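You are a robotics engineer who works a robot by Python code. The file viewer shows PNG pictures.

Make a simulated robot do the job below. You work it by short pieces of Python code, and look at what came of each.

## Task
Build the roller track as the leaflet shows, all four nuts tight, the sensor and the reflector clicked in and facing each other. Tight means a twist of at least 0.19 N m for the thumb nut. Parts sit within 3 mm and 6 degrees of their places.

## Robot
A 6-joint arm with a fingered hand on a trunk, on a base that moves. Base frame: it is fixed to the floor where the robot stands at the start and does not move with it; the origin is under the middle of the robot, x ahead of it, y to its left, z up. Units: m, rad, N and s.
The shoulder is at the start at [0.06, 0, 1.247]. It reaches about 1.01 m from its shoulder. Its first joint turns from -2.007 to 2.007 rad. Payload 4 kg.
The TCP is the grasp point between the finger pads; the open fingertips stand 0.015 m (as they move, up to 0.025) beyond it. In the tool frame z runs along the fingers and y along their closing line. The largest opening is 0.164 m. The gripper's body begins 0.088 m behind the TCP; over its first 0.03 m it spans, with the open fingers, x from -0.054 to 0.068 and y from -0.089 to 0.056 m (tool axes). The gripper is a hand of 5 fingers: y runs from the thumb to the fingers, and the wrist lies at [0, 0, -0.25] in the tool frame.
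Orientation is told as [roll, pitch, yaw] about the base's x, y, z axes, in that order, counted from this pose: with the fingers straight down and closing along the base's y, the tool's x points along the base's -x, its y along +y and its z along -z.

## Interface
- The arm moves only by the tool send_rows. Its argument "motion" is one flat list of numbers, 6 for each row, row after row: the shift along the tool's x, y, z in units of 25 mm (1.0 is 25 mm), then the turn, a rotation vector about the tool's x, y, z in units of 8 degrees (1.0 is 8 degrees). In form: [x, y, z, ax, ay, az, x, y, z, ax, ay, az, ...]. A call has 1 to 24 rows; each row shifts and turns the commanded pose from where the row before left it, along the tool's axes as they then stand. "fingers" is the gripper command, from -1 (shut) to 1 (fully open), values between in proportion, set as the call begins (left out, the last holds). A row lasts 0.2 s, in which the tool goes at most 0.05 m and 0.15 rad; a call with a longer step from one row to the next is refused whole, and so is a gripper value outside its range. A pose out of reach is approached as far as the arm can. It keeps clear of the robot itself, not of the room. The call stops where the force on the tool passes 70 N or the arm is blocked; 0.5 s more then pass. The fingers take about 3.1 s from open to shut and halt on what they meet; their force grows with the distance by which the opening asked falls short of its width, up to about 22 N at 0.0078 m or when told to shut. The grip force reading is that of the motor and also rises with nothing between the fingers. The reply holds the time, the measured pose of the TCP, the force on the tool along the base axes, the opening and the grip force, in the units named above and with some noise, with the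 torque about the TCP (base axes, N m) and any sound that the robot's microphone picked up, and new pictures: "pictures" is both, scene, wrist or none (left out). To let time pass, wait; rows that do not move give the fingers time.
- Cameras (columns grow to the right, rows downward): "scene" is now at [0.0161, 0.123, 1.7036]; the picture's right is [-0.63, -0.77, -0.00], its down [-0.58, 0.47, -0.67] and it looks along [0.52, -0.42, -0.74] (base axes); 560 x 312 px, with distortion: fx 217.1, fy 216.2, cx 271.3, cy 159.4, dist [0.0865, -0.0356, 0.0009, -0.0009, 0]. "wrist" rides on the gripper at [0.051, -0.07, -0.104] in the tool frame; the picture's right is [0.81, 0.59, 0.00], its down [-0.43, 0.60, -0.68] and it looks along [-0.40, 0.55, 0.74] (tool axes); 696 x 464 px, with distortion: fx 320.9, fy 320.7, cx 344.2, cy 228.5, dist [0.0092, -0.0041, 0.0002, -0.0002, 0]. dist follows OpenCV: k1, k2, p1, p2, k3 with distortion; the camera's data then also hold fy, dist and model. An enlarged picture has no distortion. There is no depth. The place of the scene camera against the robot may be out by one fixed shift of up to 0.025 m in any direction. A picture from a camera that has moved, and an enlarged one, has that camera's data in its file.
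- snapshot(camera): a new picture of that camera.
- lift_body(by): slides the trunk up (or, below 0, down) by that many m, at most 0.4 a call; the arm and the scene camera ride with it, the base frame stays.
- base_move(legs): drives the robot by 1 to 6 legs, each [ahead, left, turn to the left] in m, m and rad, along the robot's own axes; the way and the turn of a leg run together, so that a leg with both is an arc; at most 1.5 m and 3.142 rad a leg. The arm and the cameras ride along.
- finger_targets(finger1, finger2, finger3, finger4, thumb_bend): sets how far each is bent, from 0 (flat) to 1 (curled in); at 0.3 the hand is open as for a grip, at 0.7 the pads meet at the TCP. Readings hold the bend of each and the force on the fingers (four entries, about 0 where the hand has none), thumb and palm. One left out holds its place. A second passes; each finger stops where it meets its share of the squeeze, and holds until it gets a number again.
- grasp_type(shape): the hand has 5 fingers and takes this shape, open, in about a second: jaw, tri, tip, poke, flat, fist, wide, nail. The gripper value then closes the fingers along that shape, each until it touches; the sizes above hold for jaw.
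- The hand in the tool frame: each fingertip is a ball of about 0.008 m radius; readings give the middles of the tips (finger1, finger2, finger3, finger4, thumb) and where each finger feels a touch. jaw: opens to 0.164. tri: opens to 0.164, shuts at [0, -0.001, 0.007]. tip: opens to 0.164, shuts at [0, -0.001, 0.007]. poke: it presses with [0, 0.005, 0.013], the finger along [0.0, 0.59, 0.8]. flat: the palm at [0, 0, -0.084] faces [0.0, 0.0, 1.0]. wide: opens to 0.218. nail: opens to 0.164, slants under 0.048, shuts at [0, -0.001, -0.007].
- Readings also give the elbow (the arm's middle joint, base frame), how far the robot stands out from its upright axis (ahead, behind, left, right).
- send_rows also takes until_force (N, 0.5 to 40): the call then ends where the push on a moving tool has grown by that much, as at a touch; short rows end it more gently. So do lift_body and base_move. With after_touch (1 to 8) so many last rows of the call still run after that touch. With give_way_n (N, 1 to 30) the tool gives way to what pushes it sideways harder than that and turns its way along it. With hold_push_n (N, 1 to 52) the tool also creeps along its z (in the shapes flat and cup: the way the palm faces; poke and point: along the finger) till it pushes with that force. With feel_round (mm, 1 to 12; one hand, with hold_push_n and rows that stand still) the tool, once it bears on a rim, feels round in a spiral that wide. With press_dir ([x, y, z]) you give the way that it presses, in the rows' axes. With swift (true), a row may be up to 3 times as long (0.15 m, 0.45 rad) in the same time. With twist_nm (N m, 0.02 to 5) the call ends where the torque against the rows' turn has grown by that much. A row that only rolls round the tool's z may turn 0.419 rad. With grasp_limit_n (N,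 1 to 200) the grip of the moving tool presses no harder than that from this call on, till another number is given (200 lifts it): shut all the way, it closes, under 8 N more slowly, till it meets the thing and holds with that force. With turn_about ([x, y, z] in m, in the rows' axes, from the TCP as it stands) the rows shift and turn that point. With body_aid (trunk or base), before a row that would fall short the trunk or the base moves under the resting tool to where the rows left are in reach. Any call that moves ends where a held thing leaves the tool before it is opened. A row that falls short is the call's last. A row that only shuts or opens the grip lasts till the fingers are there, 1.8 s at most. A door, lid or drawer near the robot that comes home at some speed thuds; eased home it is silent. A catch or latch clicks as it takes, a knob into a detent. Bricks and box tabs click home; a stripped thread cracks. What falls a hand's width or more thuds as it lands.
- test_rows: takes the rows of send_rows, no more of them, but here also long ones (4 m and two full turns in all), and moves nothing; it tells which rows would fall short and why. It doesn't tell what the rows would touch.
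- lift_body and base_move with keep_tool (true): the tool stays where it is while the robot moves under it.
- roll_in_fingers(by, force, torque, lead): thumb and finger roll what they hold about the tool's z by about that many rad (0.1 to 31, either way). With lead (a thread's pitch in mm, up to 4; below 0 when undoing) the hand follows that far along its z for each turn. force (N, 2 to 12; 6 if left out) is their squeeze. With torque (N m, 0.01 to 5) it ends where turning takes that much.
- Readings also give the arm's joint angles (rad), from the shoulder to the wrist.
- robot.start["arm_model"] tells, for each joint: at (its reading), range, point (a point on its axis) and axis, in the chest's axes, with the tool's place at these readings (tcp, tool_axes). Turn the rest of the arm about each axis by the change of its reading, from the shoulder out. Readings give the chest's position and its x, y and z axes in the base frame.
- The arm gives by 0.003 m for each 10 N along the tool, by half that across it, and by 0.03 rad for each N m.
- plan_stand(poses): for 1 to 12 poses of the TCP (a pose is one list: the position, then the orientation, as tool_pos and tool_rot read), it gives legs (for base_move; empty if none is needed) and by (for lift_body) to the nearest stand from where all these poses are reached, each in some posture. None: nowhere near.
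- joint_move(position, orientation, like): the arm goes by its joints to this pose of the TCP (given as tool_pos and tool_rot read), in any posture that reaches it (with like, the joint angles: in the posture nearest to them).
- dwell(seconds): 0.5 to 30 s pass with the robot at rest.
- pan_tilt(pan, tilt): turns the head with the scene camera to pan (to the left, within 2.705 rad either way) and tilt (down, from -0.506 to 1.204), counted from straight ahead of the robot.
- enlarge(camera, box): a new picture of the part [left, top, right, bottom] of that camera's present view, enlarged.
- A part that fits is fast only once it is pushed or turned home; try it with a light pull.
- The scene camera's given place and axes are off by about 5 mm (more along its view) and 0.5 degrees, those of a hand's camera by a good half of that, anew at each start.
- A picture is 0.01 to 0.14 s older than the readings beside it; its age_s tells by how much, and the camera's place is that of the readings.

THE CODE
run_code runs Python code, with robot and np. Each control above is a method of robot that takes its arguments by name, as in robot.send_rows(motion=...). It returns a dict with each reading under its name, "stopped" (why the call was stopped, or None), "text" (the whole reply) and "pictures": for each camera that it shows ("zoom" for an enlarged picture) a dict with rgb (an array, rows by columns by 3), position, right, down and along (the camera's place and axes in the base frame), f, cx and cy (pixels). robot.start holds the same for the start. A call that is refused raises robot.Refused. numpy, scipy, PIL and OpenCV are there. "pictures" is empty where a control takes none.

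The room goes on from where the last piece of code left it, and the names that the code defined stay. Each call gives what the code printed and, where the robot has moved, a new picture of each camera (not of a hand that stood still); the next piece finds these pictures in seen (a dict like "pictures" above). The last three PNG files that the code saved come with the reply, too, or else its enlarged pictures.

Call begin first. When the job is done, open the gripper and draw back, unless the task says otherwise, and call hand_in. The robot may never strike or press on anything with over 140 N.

Request:
begin()

```text
The code runs in /workdir/runs/start0.
time_s: 0.0
tool_pos: [0.2321, -0.3728, 1.1357]
tool_rot: [0.0, 0.0, 0.001]
ft_force: [0.7, -0.3, 0.1]
wrist_torque: [0.0, -0.01, 0.0]
width: 0.164
grip_force: 0.1
shape: jaw
bend: [0.3, 0.3, 0.3, 0.3, 0.3]
finger forces: [0.1, 0.1, 0.1, 0.1, 0.1, 0.1]
fingertips: [[0.085, -0.0278, 0.0074], [0.0528, 0.0726, 0.0073], [-0.053, 0.073, 0.0069], [-0.085, -0.0275, 0.0073], [-0.0001, -0.09, 0.0066]]
joint angles: [1.14, 0.066, 0.0, 2.143, 0.0, 0.932, -2.71]
elbow: [0.0815, -0.0554, 1.5964]
trunk travel left (down, up): [-0.775, 0.215]
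robot x, y, heading: [-0.0013, 0.0013, -0.005]
stands out: [0.328, 0.308, 0.308, 0.472]
chest position: [0.0011, -0.0002, 1.2463]
chest axes: [[1.0, 0.0, -0.0002], [0.0, 1.0, 0.0003], [0.0002, -0.0003, 1.0]]
head pan, tilt: [-0.686, 0.838]
at 0 s; pictures: scene, wrist
```

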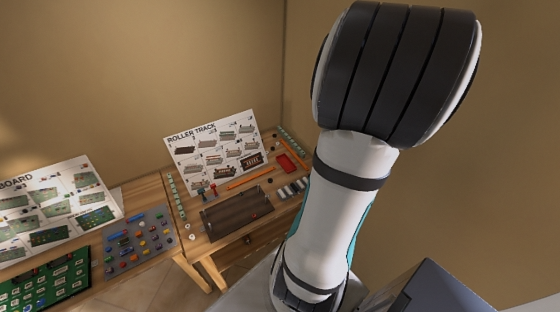

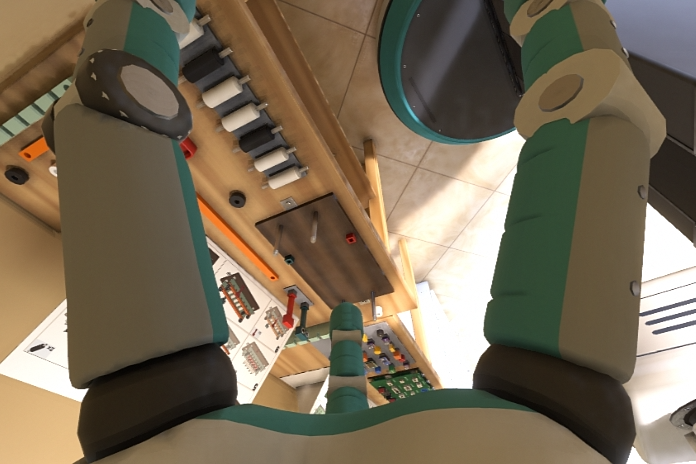

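```python
import json
print(robot.start.keys())
print(robot.start["arm_model"])
print(robot.start["text"])
from PIL import Image
def save(p,name,scale=1):
    im=Image.fromarray(p['rgb'])
    if scale!=1: im=im.resize((int(im.width*scale),int(im.height*scale)),Image.LANCZOS)
    im.save(name)
r=robot.enlarge(camera='scene',box=[155,100,285,200])
print({k:v for k,v in r['pictures']['zoom'].items() if k!='rgb'}, r['pictures']['zoom']['rgb'].shape)
save(r['pictures']['zoom'],'a.png')
r=robot.enlarge(camera='scene',box=[160,120,320,260])
save(r['pictures']['zoom'],'b.png')
```

```text
dict_keys(['stopped', 'text', 'time_s', 'tool_pos', 'tool_rot', 'ft_force', 'wrist_torque', 'width', 'grip_force', 'shape', 'bend', 'finger forces', 'fingertips', 'joint angles', 'elbow', 'trunk travel left (down, up)', 'robot x, y, heading', 'stands out', 'chest position', 'chest axes', 'head pan, tilt', 'pictures', 'arm_model'])
{'at': [1.1404, 0.06615, 0.0, 2.14396, -0.00017, 0.93148, -2.71102], 'range': [[-1.95477, 1.95477], [-0.31416, 2.70526], [0.0, 0.0], [0.03491, 2.56563], [-2.86234, 2.86234], [-1.41372, 1.41372], [-3.00197, 3.00197]], 'point': [[0.0598, 0.0003, -0.0997], [0.0598, 0.0003, 0.0003], [0.0627, -0.006, 0.1059], [0.0857, -0.0561, 0.3498], [0.1387, -0.1715, 0.3039], [0.2308, -0.3721, 0.14], [0.2308, -0.3721, 0.07]], 'axis': [[0.0002, -0.0003, -1.0], [0.9088, 0.4173, 0.0], [0.0, 0.0, 0.0], [0.9088, 0.4173, 0.0], [0.335, -0.7295, -0.5963], [0.9087, 0.4174, -0.0001], [0.0001, -0.0004, -1.0]], 'slides': [False, False, False, False, False, False, False], 'tcp': [0.2308, -0.3722, -0.11], 'tool_axes': [[-1.0, -0.0001, -0.0001], [-0.0001, 1.0, -0.0004], [0.0001, -0.0004, -1.0]]}
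time_s: 0.0
tool_pos: [0.2321, -0.3728, 1.1357]
tool_rot: [0.0, 0.0, 0.001]
ft_force: [0.7, -0.3, 0.1]
wrist_torque: [0.0, -0.01, 0.0]
width: 0.164
grip_force: 0.1
shape: jaw
bend: [0.3, 0.3, 0.3, 0.3, 0.3]
finger forces: [0.1, 0.1, 0.1, 0.1, 0.1, 0.1]
fingertips: [[0.085, -0.0278, 0.0074], [0.0528, 0.0726, 0.0073], [-0.053, 0.073, 0.0069], [-0.085, -0.0275, 0.0073], [-0.0001, -0.09, 0.0066]]
joint angles: [1.14, 0.066, 0.0, 2.143, 0.0, 0.932, -2.71]
elbow: [0.0815, -0.0554, 1.5964]
trunk travel left (down, up): [-0.775, 0.215]
robot x, y, heading: [-0.0013, 0.0013, -0.005]
stands out: [0.328, 0.308, 0.308, 0.472]
chest position: [0.0011, -0.0002, 1.2463]
chest axes: [[1.0, 0.0, -0.0002], [0.0, 1.0, 0.0003], [0.0002, -0.0003, 1.0]]
head pan, tilt: [-0.686, 0.838]
{'position': array([0.0161, 0.123 , 1.7036]), 'right': array([-6.332e-01, -7.740e-01, -1.000e-04]), 'down': array([-0.5752,  0.4706, -0.6691]), 'along': array([ 0.5179, -0.4236, -0.7432]), 'f': 677.2, 'cx': 436.0, 'cy': 185.0, 'age_s': 0.035} (312, 560, 3)
at 0 s; pictures: a.png, b.png
```

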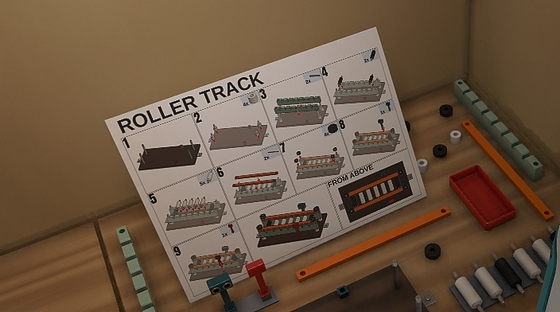

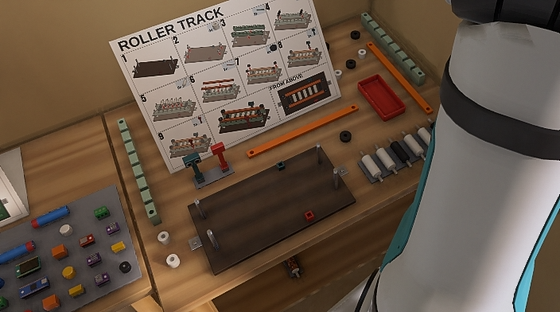

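```python
def zoom(cam,box,name=None,scale=1):
    r=robot.enlarge(camera=cam,box=[float(b) for b in box])
    p=r['pictures']['zoom']
    if name: save(p,name,scale)
    return p
zoom('scene',[165,110,258,162],'a.png',2)
zoom('scene',[172,145,265,197],'b.png',2)
zoom('scene',[180,175,300,250],'c.png',2)
```

```text
at 0 s; pictures: a.png, b.png, c.png
```

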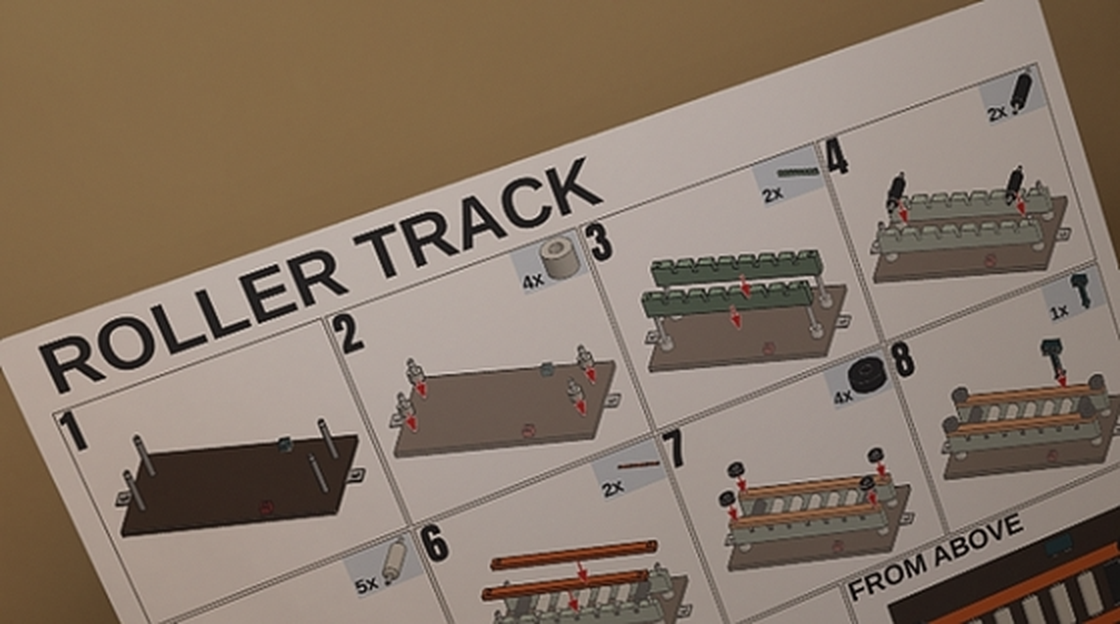

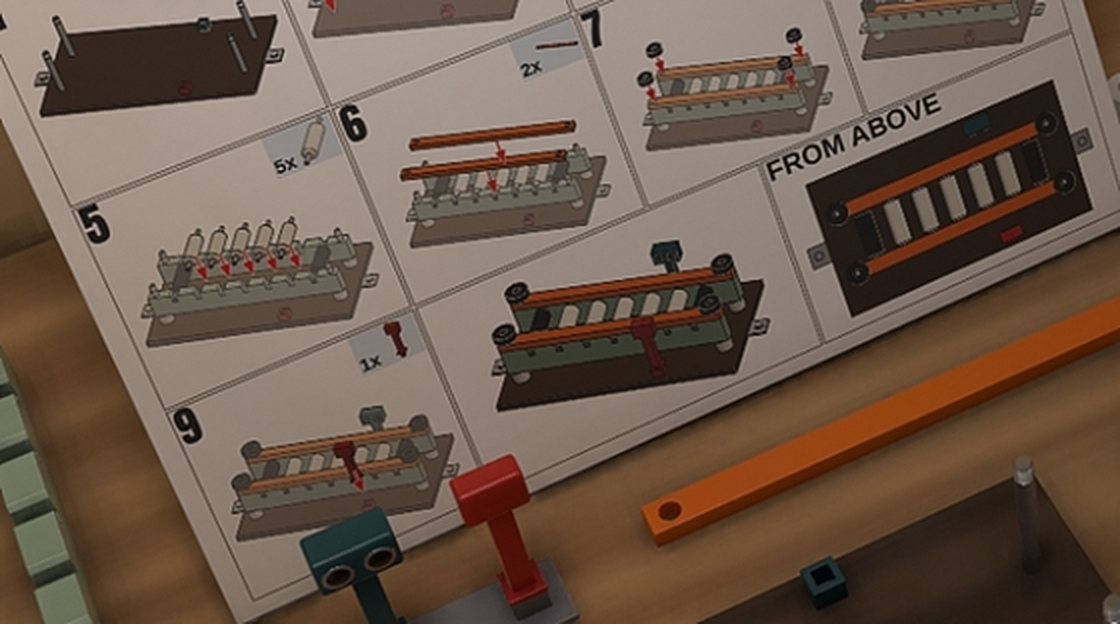

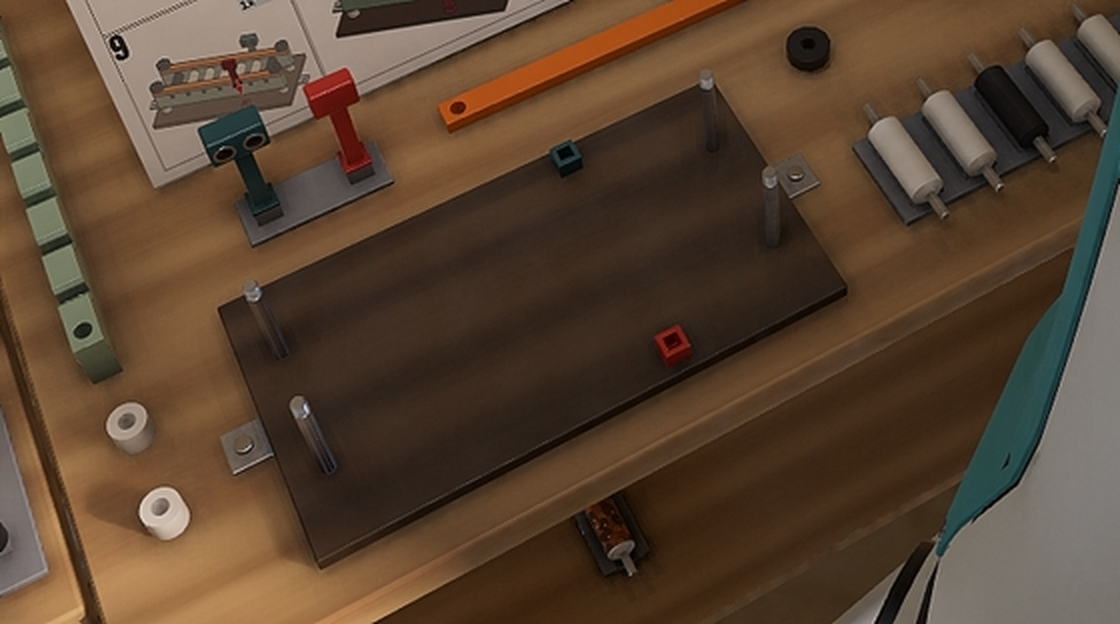

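```python
import cv2, time, pickle
from scipy.spatial.transform import Rotation as Rot
np.set_printoptions(precision=4,suppress=True,linewidth=160)
R0=np.diag([-1.,1,-1])
def rpy2R(rpy): return Rot.from_euler('xyz',rpy).as_matrix()@R0
def R2rpy(R): return Rot.from_matrix(R@R0.T).as_euler('xyz')
S={'last':robot.start}
def upd(r):
    S['last']=r; return r
def pose(r=None):
    r=r or S['last']; return np.array(r['tool_pos'],float), rpy2R(r['tool_rot'])
def brief(r=None):
    r=r or S['last']
    print('t',r['time_s'],'pos',r['tool_pos'],'rot',r['tool_rot'],'F',r['ft_force'],'T',r['wrist_torque'],'w',r['width'],'g',r['grip_force'],'stop',r['stopped'])
def ray(p,u,v):
    if 'dist' in p and p['dist'] is not None:
        K=np.array([[p['f'],0,p['cx']],[0,p.get('fy',p['f']),p['cy']],[0,0,1]])
        x,y=cv2.undistortPoints(np.array([[[u,v]]],float),K,np.array(p['dist'],float))[0,0]
    else:
        x=(u-p['cx'])/p['f']; y=(v-p['cy'])/p.get('fy',p['f'])
    d=np.array(p['along'])+x*np.array(p['right'])+y*np.array(p['down'])
    return np.array(p['position'],float), d/np.linalg.norm(d)
def onz(p,u,v,z):
    o,d=ray(p,u,v); return o+d*(z-o[2])/d[2]
def proj(p,X):
    X=np.atleast_2d(X)-np.array(p['position'])
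    c=np.stack([X@np.array(p['right']),X@np.array(p['down']),X@np.array(p['along'])],1)
    x=c[:,0]/c[:,2]; y=c[:,1]/c[:,2]
    if 'dist' in p and p['dist'] is not None:
        k1,k2,p1,p2,k3=p['dist']; r2=x*x+y*y; k=1+k1*r2+k2*r2*r2+k3*r2**3
        x,y=x*k+2*p1*x*y+p2*(r2+2*x*x), y*k+p1*(r2+2*y*y)+2*p2*x*y
    return np.stack([p['f']*x+p['cx'],p.get('fy',p['f'])*y+p['cy']],1)
def tri(rays):
    A=np.zeros((3,3)); b=np.zeros(3)
    for o,d in rays:
        M=np.eye(3)-np.outer(d,d); A+=M; b+=M@o
    X=np.linalg.solve(A,b)
    return X,[np.linalg.norm(np.cross(X-o,d)) for o,d in rays]
print({k:v for k,v in robot.start['pictures']['wrist'].items() if k!='rgb'})
print({k:v for k,v in robot.start['pictures']['scene'].items() if k!='rgb'})
r=upd(robot.pan_tilt(pan=-0.2,tilt=1.0))
print(r['text'])
zoom('scene',[130,40,430,220],'a.png',2)
```

```text
{'position': array([ 0.1795, -0.443 ,  1.2401]), 'right': array([-0.8089,  0.5879,  0.0005]), 'down': array([0.4326, 0.5946, 0.6777]), 'along': array([ 0.3982,  0.5484, -0.7353]), 'f': 320.9, 'cx': 344.2, 'cy': 228.5, 'fy': 320.7, 'dist': array([ 0.0092, -0.0041,  0.0002, -0.0002,  0.    ]), 'model': 'radial', 'age_s': 0.02}
{'position': array([0.0161, 0.123 , 1.7036]), 'right': array([-0.6332, -0.774 , -0.0001]), 'down': array([-0.5752,  0.4706, -0.6691]), 'along': array([ 0.5179, -0.4236, -0.7432]), 'f': 217.1, 'cx': 271.3, 'cy': 159.4, 'fy': 216.2, 'dist': array([ 0.0865, -0.0356,  0.0009, -0.0009,  0.    ]), 'model': 'radial', 'age_s': 0.035}
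time_s: 1.3
tool_pos: [0.2321, -0.3728, 1.1358]
tool_rot: [0.0, 0.0, 0.001]
ft_force: [-0.3, -0.4, -0.4]
wrist_torque: [-0.04, 0.01, -0.02]
width: 0.164
grip_force: 0.0
shape: jaw
bend: [0.3, 0.3, 0.3, 0.3, 0.3]
finger forces: [0.0, 0.0, 0.0, 0.0, 0.0, 0.0]
fingertips: [[0.085, -0.0278, 0.0074], [0.0528, 0.0726, 0.0073], [-0.053, 0.073, 0.0069], [-0.085, -0.0275, 0.0073], [-0.0001, -0.09, 0.0066]]
joint angles: [1.14, 0.066, 0.0, 2.143, 0.0, 0.932, -2.71]
elbow: [0.0815, -0.0554, 1.5964]
trunk travel left (down, up): [-0.775, 0.215]
robot x, y, heading: [-0.0013, 0.0013, -0.005]
stands out: [0.328, 0.308, 0.308, 0.472]
chest position: [0.0011, -0.0002, 1.2463]
chest axes: [[1.0, 0.0, -0.0002], [0.0, 1.0, 0.0003], [0.0002, -0.0003, 1.0]]
head pan, tilt: [-0.201, 1.0]
at 1 s; pictures: scene, wrist, a.png
```

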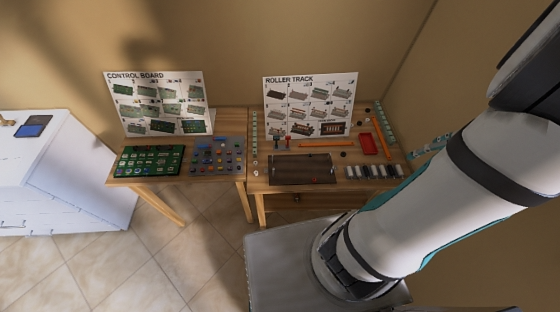

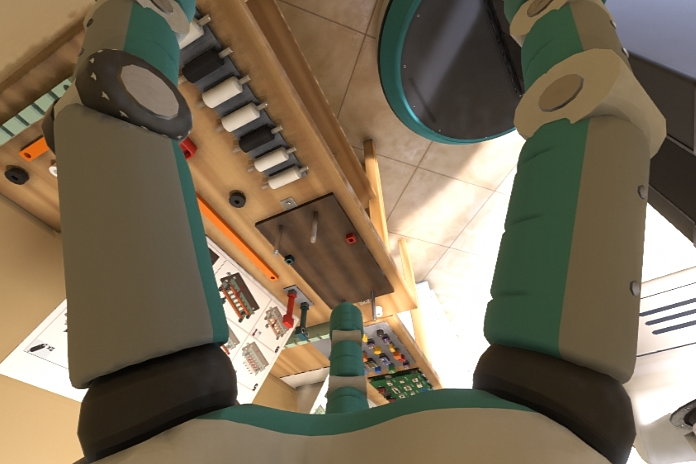

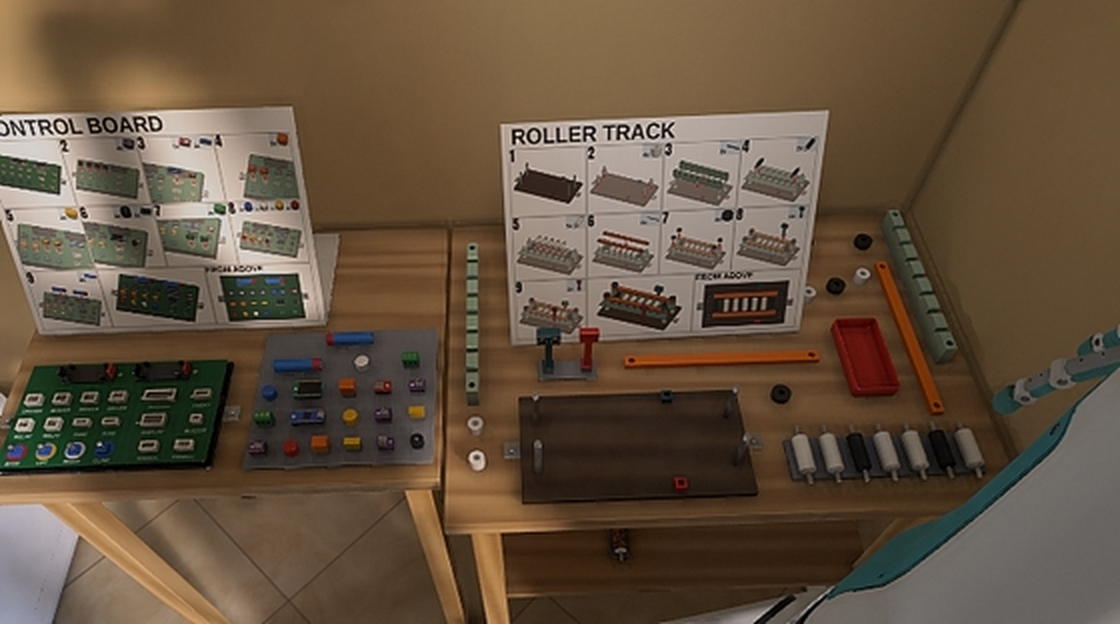

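```python
ps=robot.snapshot(camera='scene')['pictures']['scene']
pw=robot.snapshot(camera='wrist')['pictures']['wrist']
pa=zoom('scene',[330,90,423,142],'a.png',2)
pb=zoom('scene',[325,135,418,187],'b.png',2)
pc=zoom('scene',[240,130,340,192],'c.png',2)
for n,a,b in [('redsock',(314,180.5),(351,238)),('nut',(343,154),(237,199))]:
    print(n,tri([ray(ps,*a),ray(pw,*b)]))
```

```text
redsock (array([ 0.4149, -0.1045,  0.8234]), [np.float64(0.005169728995597806), np.float64(0.005169728995597976)])
nut (array([ 0.5253, -0.284 ,  0.8146]), [np.float64(0.008560293375541572), np.float64(0.008560293375541572)])
at 1 s; pictures: a.png, b.png, c.png
```

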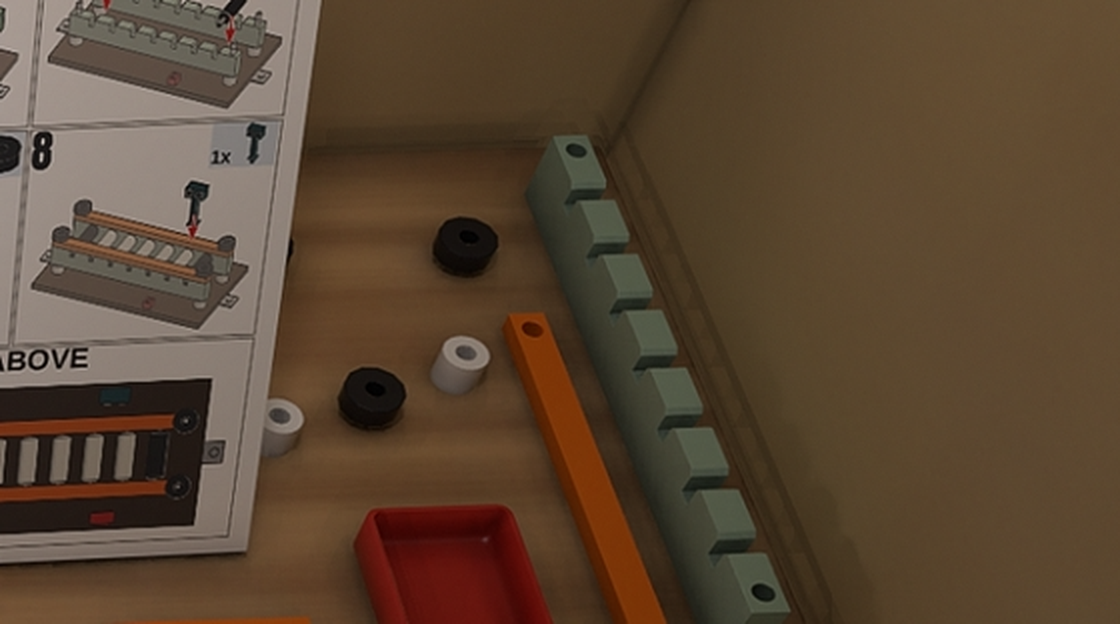

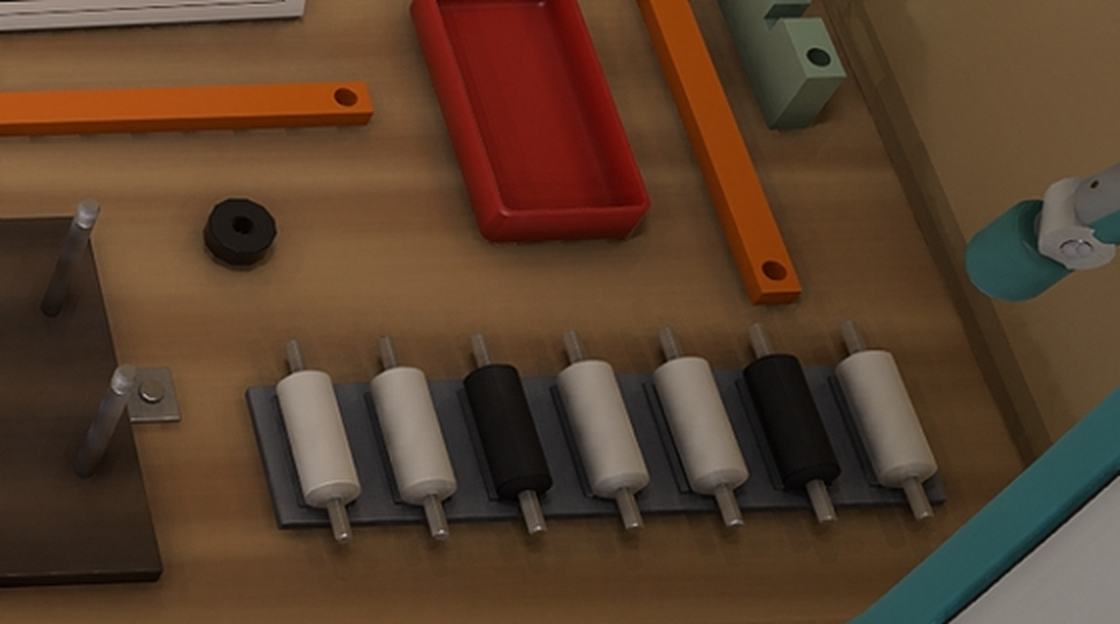

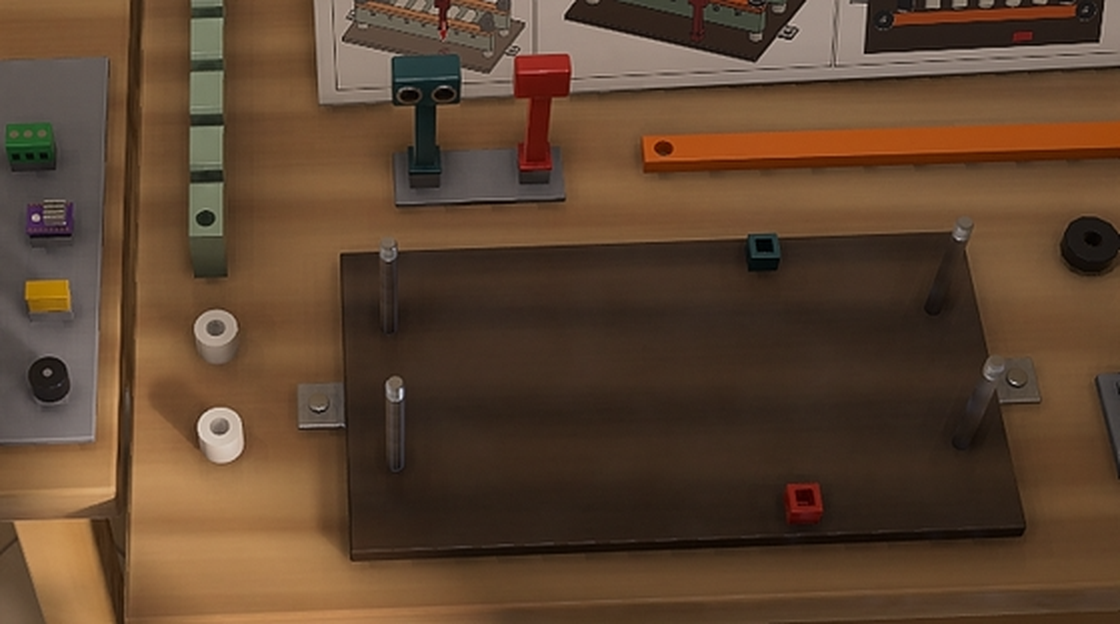

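```python
zt=0.80
def Z(p,u,v,z,s=2): return onz(p,u/s,v/s,z)
for n,p,u,v,z in [('plate FL',pc,351,553,zt+.008),('plate FR',pc,1024,528,zt+.008),('plate BL',pc,341,254,zt+.008),('plate BR',pc,965,232,zt+.008),
 ('stud BL',pc,388,328,zt+.008),('stud FL',pc,396,465,zt+.008),('stud BR',pc,934,308,zt+.008),('stud FR',pc,963,443,zt+.008),
 ('spacer1',pc,216,327,zt+.02),('spacer2',pc,220,425,zt+.02),('railL hole',pc,205,218,zt+.035),('bar1 L',pc,663,148,zt+.01),('bar1 R',pb,345,97,zt+.01),
 ('nut1',pb,241,225,zt+.012),('leaf L',pc,319,103,zt),('leaf R',pa,247,552,zt),('corner',pa,608,150,zt),('wall back',pa,310,150,zt),('wall right',pb,1020,460,zt),('wall right2',pb,840,60,zt),
 ('railR far',pa,575,150,zt+.035),('railR near',pa,763,592,zt+.035),('bar2 far',pa,532,329,zt+.01),('bar2 near',pb,774,270,zt+.01),('nut2',pa,372,389,zt+.012),('nut3',pa,468,237,zt+.012),('nut4',pa,265,243,zt+.012),
 ('sp3',pa,466,352,zt+.02),('sp4',pa,280,415,zt+.02),('roller1',pb,318,435,zt+.02),('roller7',pb,886,415,zt+.02),('sens',pc,425,182,zt+.005),('refl',pc,535,178,zt+.005),('tab front',pc,600,610,zt)]:
    print(n,Z(p,u,v,z))
```

```text
plate FL [0.4457 0.0934 0.808 ]
plate FR [ 0.3977 -0.2054  0.808 ]
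plate BL [0.6042 0.0672 0.808 ]
plate BR [ 0.5562 -0.2345  0.808 ]
stud BL [0.5582 0.0533 0.808 ]
stud FL [0.4852 0.0646 0.808 ]
stud BR [ 0.5173 -0.2049  0.808 ]
stud FR [ 0.4446 -0.1934  0.808 ]
spacer1 [0.5675 0.1339 0.82  ]
spacer2 [0.5151 0.1405 0.82  ]
railL hole [0.6195 0.1298 0.835 ]
bar1 L [ 0.6335 -0.1028  0.81  ]
bar1 R [ 0.5915 -0.3596  0.81  ]
nut1 [ 0.5376 -0.2915  0.812 ]
leaf L [0.7033 0.0595 0.8   ]
leaf R [ 0.6427 -0.365   0.8   ]
corner [ 0.8418 -0.6321  0.8   ]
wall back [ 0.8705 -0.4906  0.8   ]
wall right [ 0.3802 -0.5532  0.8   ]
wall right2 [ 0.5743 -0.5815  0.8   ]
railR far [ 0.8126 -0.5856  0.835 ]
railR near [ 0.5562 -0.5442  0.835 ]
bar2 far [ 0.7318 -0.536   0.81  ]
bar2 near [ 0.4755 -0.4945  0.81  ]
nut2 [ 0.7106 -0.4483  0.812 ]
nut3 [ 0.7901 -0.5309  0.812 ]
nut4 [ 0.8053 -0.4367  0.812 ]
sp3 [ 0.7166 -0.4929  0.82  ]
sp4 [ 0.6981 -0.3968  0.82  ]
roller1 [ 0.4355 -0.28    0.82  ]
roller7 [ 0.4004 -0.4971  0.82  ]
sens [0.6402 0.0176 0.805 ]
refl [ 0.6317 -0.0368  0.805 ]
tab front [ 0.4002 -0.0101  0.8   ]
at 1 s; pictures: none, as the robot has not moved
```

```python
def rows_between(p0,Ra,p1,Rb,step=0.04,astep=0.13,n=None):
    rv=Rot.from_matrix(Ra.T@Rb).as_rotvec()
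    d=np.array(p1)-p0
    if n is None: n=max(1,int(np.ceil(np.linalg.norm(d)/step)),int(np.ceil(np.linalg.norm(rv)/astep)))
    rows=[];R=Ra.copy()
    for i in range(n):
        rows.append(list(R.T@d/n/0.025)+list(rv/n/np.radians(8)))
        R=R@Rot.from_rotvec(rv/n).as_matrix()
    return rows
def flat(rows): return [float(x) for r in rows for x in r]
def send(rows,**kw):
    r=None
    for i in range(0,len(rows),24):
        r=upd(robot.send_rows(motion=flat(rows[i:i+24]),**kw))
        if r['stopped']: 
            print('STOPPED:',r['stopped']); break
    return r
def Ryaw(yaw): return rpy2R([0,0,yaw])
def goto(p=None,R=None,step=0.04,astep=0.13,**kw):
    p0,Ra=pose()
    if p is None: p=p0
    if R is None: R=Ra
    if np.isscalar(R): R=Ryaw(R)
    return send(rows_between(p0,Ra,np.array(p,float),R,step,astep),**kw)
def test(p,R):
    p0,Ra=pose()
    if np.isscalar(R): R=Ryaw(R)
    rows=rows_between(p0,Ra,np.array(p,float),R,0.1,0.3)
    return robot.test_rows(motion=flat(rows))['text']
print(test([0.45,-0.15,1.10],-0.16))
r=goto([0.45,-0.15,1.10],-0.16); print(r['text'])
```

```text
every row is in reach
fingertips at the last pose, as now bent (base frame): [[0.361, -0.164, 1.094], [0.408, -0.069, 1.094], [0.513, -0.086, 1.094], [0.528, -0.191, 1.094], [0.435, -0.239, 1.094]]
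time_s: 3.5
tool_pos: [0.4493, -0.1495, 1.099]
tool_rot: [0.002, -0.002, -0.161]
ft_force: [0.2, 0.4, 1.0]
wrist_torque: [-0.02, -0.01, 0.0]
width: 0.164
grip_force: 0.1
shape: jaw
bend: [0.3, 0.3, 0.3, 0.3, 0.3]
finger forces: [0.0, 0.1, 0.0, 0.1, 0.0, 0.0]
fingertips: [[0.085, -0.0278, 0.0074], [0.0528, 0.0726, 0.0073], [-0.053, 0.073, 0.0069], [-0.085, -0.0275, 0.0073], [-0.0001, -0.09, 0.0066]]
joint angles: [0.368, 0.145, 0.0, 2.157, 0.003, 0.838, -1.778]
elbow: [0.1431, -0.0352, 1.5912]
joints allow a turn about the tool's z of: [4.712, -1.222]
trunk travel left (down, up): [-0.775, 0.215]
robot x, y, heading: [-0.0013, 0.0013, -0.005]
stands out: [0.541, 0.308, 0.308, 0.308]
chest position: [0.0002, 0.0005, 1.2466]
chest axes: [[1.0, 0.0, -0.0006], [0.0, 1.0, -0.0003], [0.0006, 0.0003, 1.0]]
head pan, tilt: [-0.201, 1.0]
at 4 s; pictures: scene, wrist
```

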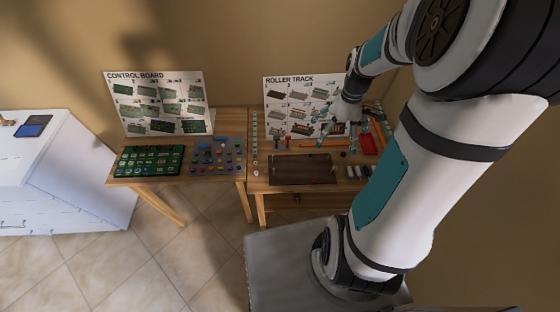

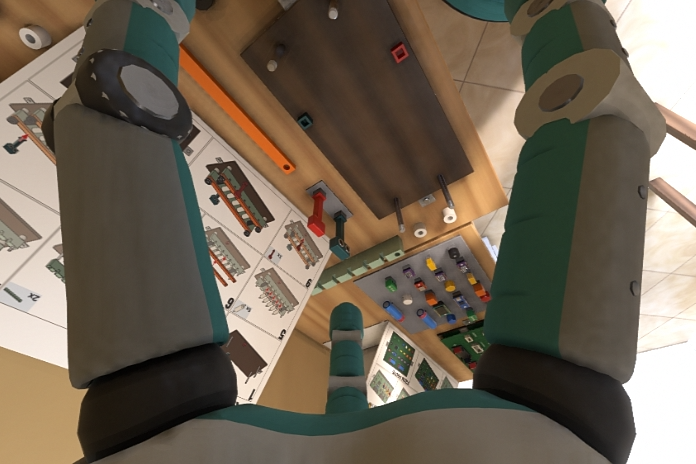

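```python
def fing(f,n=1,**kw):
    return send([[0]*6]*n,fingers=float(f),**kw)
def snap(cam='wrist',name=None,scale=1):
    p=robot.snapshot(camera=cam)['pictures'][cam]
    if name: save(p,name,scale)
    return p
r=upd(robot.grasp_type(shape='tip')); print(r['fingertips'],r['bend'])
ims=[]
ims.append(snap()['rgb'])
for f in [0.5,0,-0.4,-0.6,-0.7,-0.8,-0.9,-1]:
    r=fing(f); print(f,r['time_s'],r['width'],r['bend'],r['fingertips'],r['grip_force'])
    if f in(0,-0.6,-1): ims.append(snap()['rgb'])
Image.fromarray(np.vstack([np.hstack(ims[:2]),np.hstack(ims[2:])])).save('a.png')
zoom('scene',[310,70,403,160],'b.png',2)
```

```text
[[0.1082, -0.035, -0.007], [0.0528, 0.0726, 0.0073], [-0.053, 0.073, 0.0069], [-0.1088, -0.0352, -0.0071], [-0.0001, -0.09, 0.0066]] [0.1, 0.3, 0.3, 0.1, 0.23]
0.5 6.9 0.1216 [0.0, 0.4, 0.4, 0.0, 0.41] [[0.112, -0.0365, -0.0118], [0.0404, 0.0566, 0.0065], [-0.0408, 0.0554, 0.0074], [-0.1121, -0.0364, -0.0106], [0.0007, -0.0702, 0.0078]] 0.1
0 8.6 0.0791 [0.0, 0.51, 0.5, 0.0, 0.51] [[0.1118, -0.0357, -0.0104], [0.0284, 0.0382, 0.0075], [-0.0287, 0.0385, 0.0069], [-0.1121, -0.0349, -0.01], [-0.0001, -0.0478, 0.0074]] 0.0
-0.4 10.1 0.0494 [0.08, 0.6, 0.6, 0.06, 0.58] [[0.1088, -0.0351, -0.0065], [0.0173, 0.0237, 0.0055], [-0.0176, 0.0236, 0.0048], [-0.1097, -0.0354, -0.0079], [-0.0002, -0.0292, 0.005]] 0.1
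-0.6 11.4 0.0349 [0.02, 0.64, 0.64, 0.08, 0.62] [[0.1111, -0.0362, -0.0087], [0.0131, 0.0167, 0.0054], [-0.0125, 0.0171, 0.0056], [-0.1098, -0.0342, -0.0072], [-0.0001, -0.0222, 0.0042]] 0.0
-0.7 12.7 0.0241 [0.13, 0.7, 0.7, 0.13, 0.65] [[0.104, -0.0342, -0.0025], [0.0063, 0.01, 0.0031], [-0.0072, 0.0089, 0.0016], [-0.1039, -0.0338, -0.0035], [0.0003, -0.0111, 0.0017]] 0.0
-0.8 14.0 0.0171 [0.1, 0.69, 0.69, 0.06, 0.66] [[0.1073, -0.035, -0.0056], [0.0081, 0.0096, 0.0048], [-0.0072, 0.0105, 0.0041], [-0.1088, -0.0356, -0.0076], [0.0002, -0.012, 0.0028]] 0.1
-0.9 14.9 0.0101 [0.03, 0.69, 0.69, 0.05, 0.68] [[0.1105, -0.0353, -0.0082], [0.0071, 0.0084, 0.0062], [-0.0063, 0.0091, 0.0059], [-0.11, -0.0354, -0.0071], [0.0, -0.0092, 0.0052]] 0.9
-1 15.8 0.0 [0.05, 0.68, 0.69, 0.04, 0.7] [[0.1105, -0.0353, -0.0082], [0.0056, 0.0046, 0.0094], [-0.0059, 0.0045, 0.0085], [-0.11, -0.0354, -0.0071], [-0.0004, -0.0045, 0.0056]] 22.1
at 16 s; pictures: scene, wrist, a.png, b.png
```

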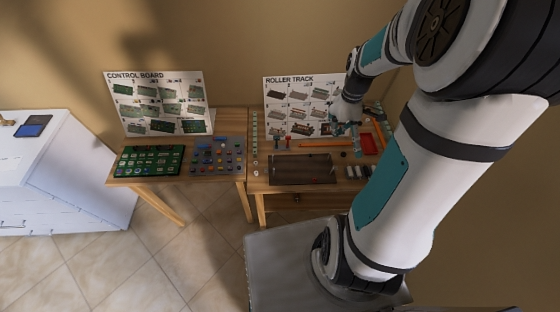

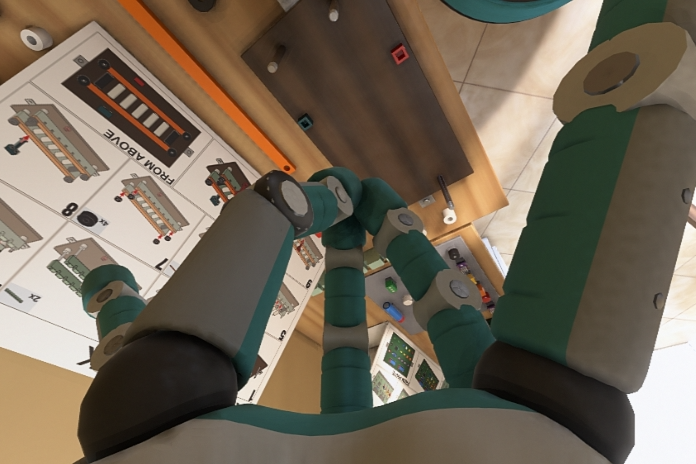

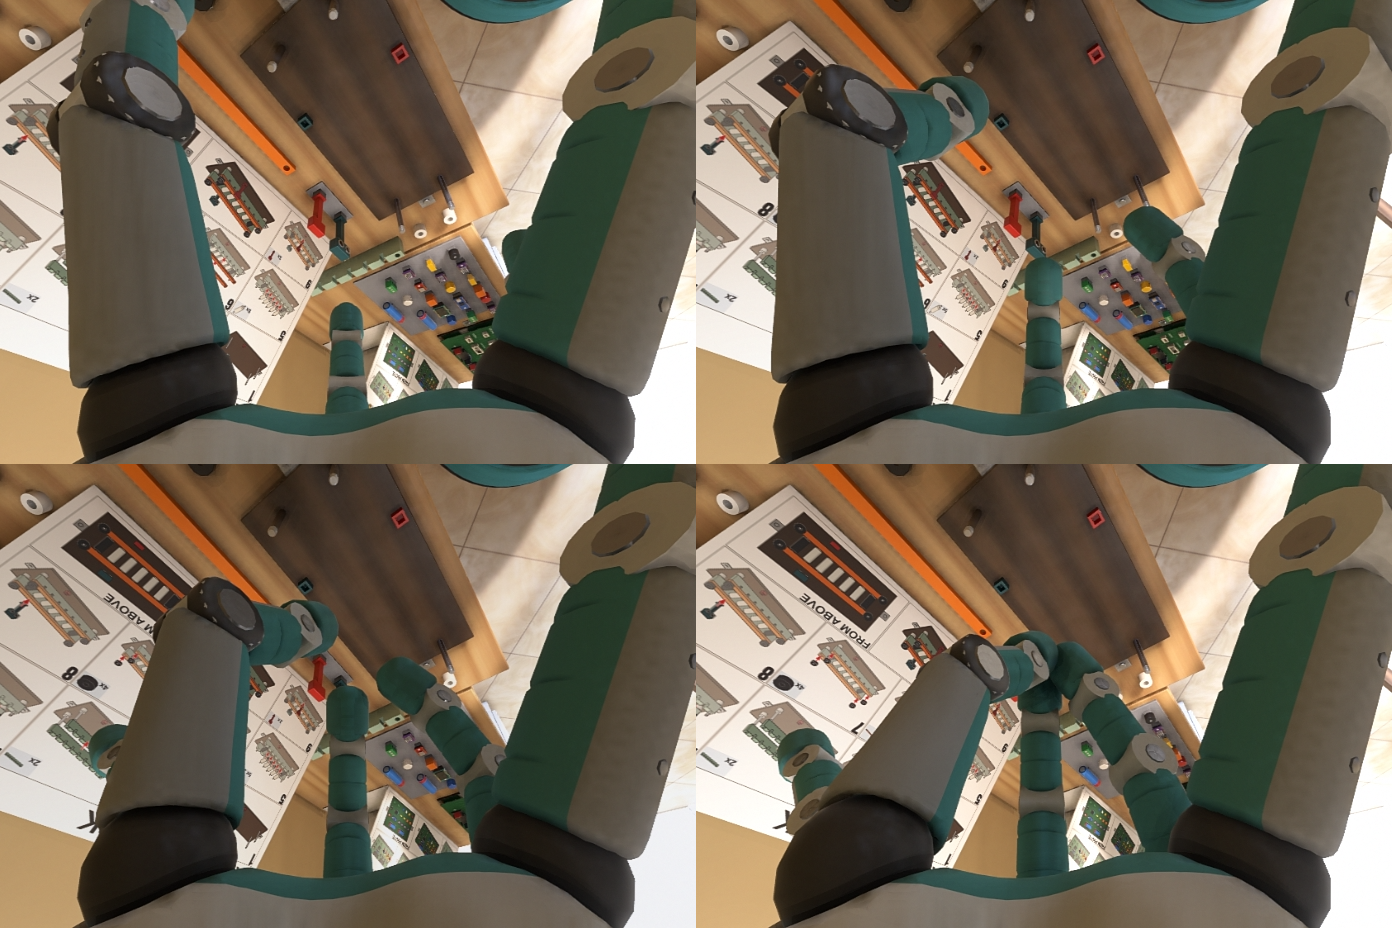

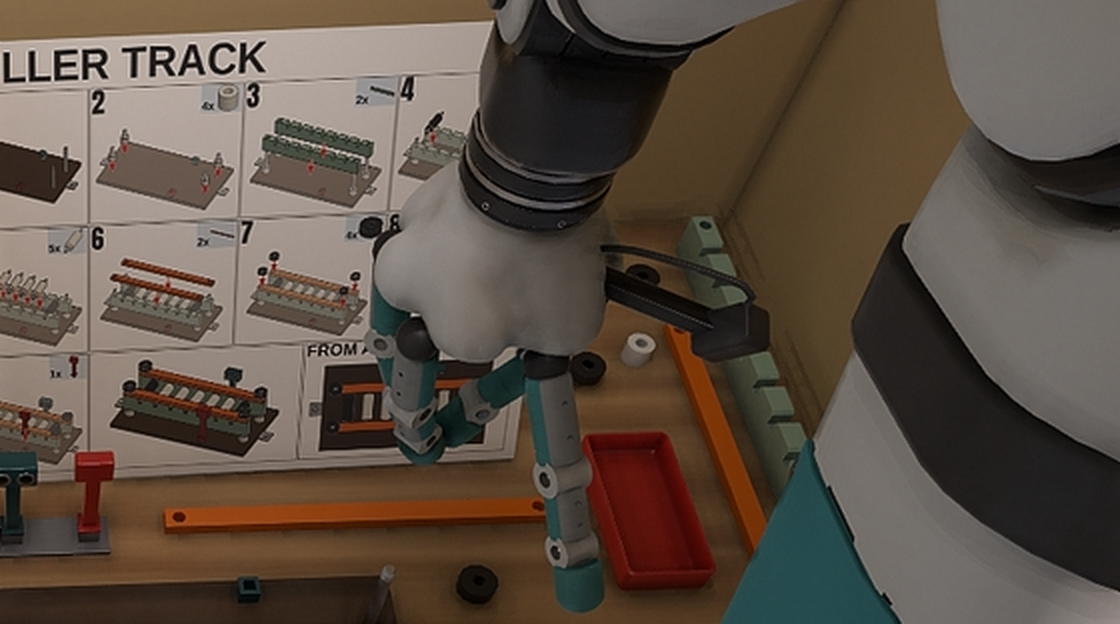

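```python
ims=[]
for sh in ['nail','tri','jaw']:
    r=upd(robot.grasp_type(shape=sh)); print(sh,r['fingertips'],r['bend'])
    for f in [0,-0.4,-0.55,-0.7,-0.8]:
        r=fing(f); print(f,r['time_s'],r['width'],r['bend'],r['fingertips'],r['grip_force'])
        if f==-0.7:
            ims.append(np.hstack([snap()['rgb'],cv2.resize(zoom('scene',[310,80,403,142])['rgb'],(833,464))]))
Image.fromarray(np.vstack(ims)).save('a.png')
```

```text
nail [[0.1085, -0.0365, -0.0074], [0.0485, 0.0661, 0.0103], [-0.0511, 0.0691, 0.0078], [-0.11, -0.0354, -0.0071], [-0.0001, -0.0853, 0.01]] [0.04, 0.34, 0.32, 0.03, 0.32]
0 18.9 0.0807 [0.0, 0.51, 0.5, 0.0, 0.5] [[0.1132, -0.0378, -0.0117], [0.0287, 0.0392, 0.0065], [-0.0295, 0.0385, 0.0073], [-0.1113, -0.0367, -0.0093], [0.0, -0.049, 0.007]] 0.0
-0.4 20.4 0.0498 [0.0, 0.62, 0.62, 0.01, 0.52] [[0.1123, -0.036, -0.0096], [0.019, 0.0262, -0.0067], [-0.0193, 0.0264, -0.0072], [-0.1098, -0.0348, -0.0078], [-0.0004, -0.0327, -0.0055]] 0.0
-0.55 21.3 0.0384 [0.0, 0.66, 0.66, 0.09, 0.54] [[0.1125, -0.0368, -0.0116], [0.0155, 0.0214, -0.007], [-0.0166, 0.0218, -0.0069], [-0.1081, -0.035, -0.0071], [-0.0002, -0.0278, -0.0067]] 0.0
-0.7 22.4 0.0251 [0.09, 0.72, 0.72, 0.1, 0.59] [[0.1088, -0.0354, -0.0068], [0.0098, 0.0134, -0.01], [-0.0101, 0.0143, -0.0097], [-0.1085, -0.035, -0.0055], [0.0002, -0.0172, -0.0107]] 0.0
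-0.8 23.7 0.0159 [0.0, 0.72, 0.72, 0.0, 0.6] [[0.1117, -0.0363, -0.01], [0.0086, 0.0126, -0.0078], [-0.0095, 0.0126, -0.0063], [-0.1095, -0.0355, -0.0076], [0.0001, -0.0167, -0.0076]] 0.2
tri [[0.1117, -0.0363, -0.01], [0.0509, 0.069, 0.0081], [-0.0496, 0.069, 0.0083], [-0.1107, -0.0358, -0.0091], [0.0004, -0.0869, 0.008]] [0.0, 0.32, 0.32, 0.0, 0.32]
0 27.1 0.0822 [0.0, 0.5, 0.5, 0.0, 0.5] [[0.1108, -0.0362, -0.0095], [0.029, 0.0394, 0.0058], [-0.0293, 0.0401, 0.0057], [-0.1122, -0.0371, -0.0096], [0.0001, -0.0491, 0.0071]] 0.0
-0.4 28.8 0.0488 [0.0, 0.58, 0.59, 0.0, 0.58] [[0.1108, -0.0362, -0.0095], [0.0195, 0.0258, 0.0061], [-0.0194, 0.0264, 0.0064], [-0.1129, -0.0371, -0.0107], [0.0, -0.0318, 0.0064]] 0.1
-0.55 29.9 0.0374 [0.0, 0.63, 0.62, 0.02, 0.61] [[0.1108, -0.0362, -0.0095], [0.0142, 0.0197, 0.0047], [-0.0147, 0.0197, 0.0063], [-0.1093, -0.036, -0.0082], [0.0001, -0.0233, 0.0045]] 0.1
-0.7 30.9 0.0249 [0.0, 0.65, 0.64, 0.0, 0.64] [[0.1118, -0.0357, -0.0097], [0.0114, 0.0156, 0.006], [-0.0119, 0.0168, 0.006], [-0.1112, -0.036, -0.009], [0.0006, -0.0188, 0.0055]] 0.0
-0.8 32.2 0.0154 [0.0, 0.67, 0.66, 0.02, 0.66] [[0.1097, -0.0348, -0.0079], [0.0084, 0.0125, 0.0066], [-0.0095, 0.0127, 0.0059], [-0.1094, -0.0358, -0.0084], [-0.0009, -0.0163, 0.0055]] 0.1
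jaw [[0.0875, -0.028, 0.0057], [0.052, 0.0707, 0.0075], [-0.0517, 0.0714, 0.0075], [-0.0844, -0.0273, 0.009], [-0.0006, -0.0887, 0.0065]] [0.29, 0.31, 0.31, 0.29, 0.32]
0 35.5 0.0804 [0.51, 0.51, 0.51, 0.51, 0.5] [[0.0458, -0.0145, 0.0066], [0.0282, 0.0386, 0.0065], [-0.0277, 0.0391, 0.007], [-0.0451, -0.0153, 0.0068], [0.0007, -0.0491, 0.0061]] 0.0
-0.4 37.0 0.0477 [0.59, 0.58, 0.59, 0.59, 0.58] [[0.0304, -0.0098, 0.0062], [0.0182, 0.0268, 0.0068], [-0.0182, 0.0244, 0.0066], [-0.0296, -0.0103, 0.0071], [0.0001, -0.0316, 0.0071]] 0.1
-0.55 38.3 0.0357 [0.62, 0.62, 0.61, 0.61, 0.61] [[0.0242, -0.0079, 0.0064], [0.0156, 0.0198, 0.0059], [-0.0151, 0.0212, 0.007], [-0.0247, -0.0085, 0.0066], [0.0008, -0.0272, 0.0068]] 0.0
-0.7 39.4 0.0239 [0.64, 0.64, 0.64, 0.65, 0.64] [[0.0189, -0.0054, 0.0071], [0.012, 0.0161, 0.0066], [-0.0122, 0.0166, 0.0063], [-0.0185, -0.0057, 0.0057], [-0.0004, -0.0203, 0.0076]] 0.0
-0.8 40.5 0.0186 [0.7, 0.7, 0.7, 0.7, 0.66] [[0.01, -0.0031, 0.0043], [0.0065, 0.0098, 0.0044], [-0.0067, 0.0087, 0.0042], [-0.0112, -0.0038, 0.0025], [-0.0001, -0.0128, 0.0042]] 4.4
at 40 s; pictures: scene, wrist, a.png
```

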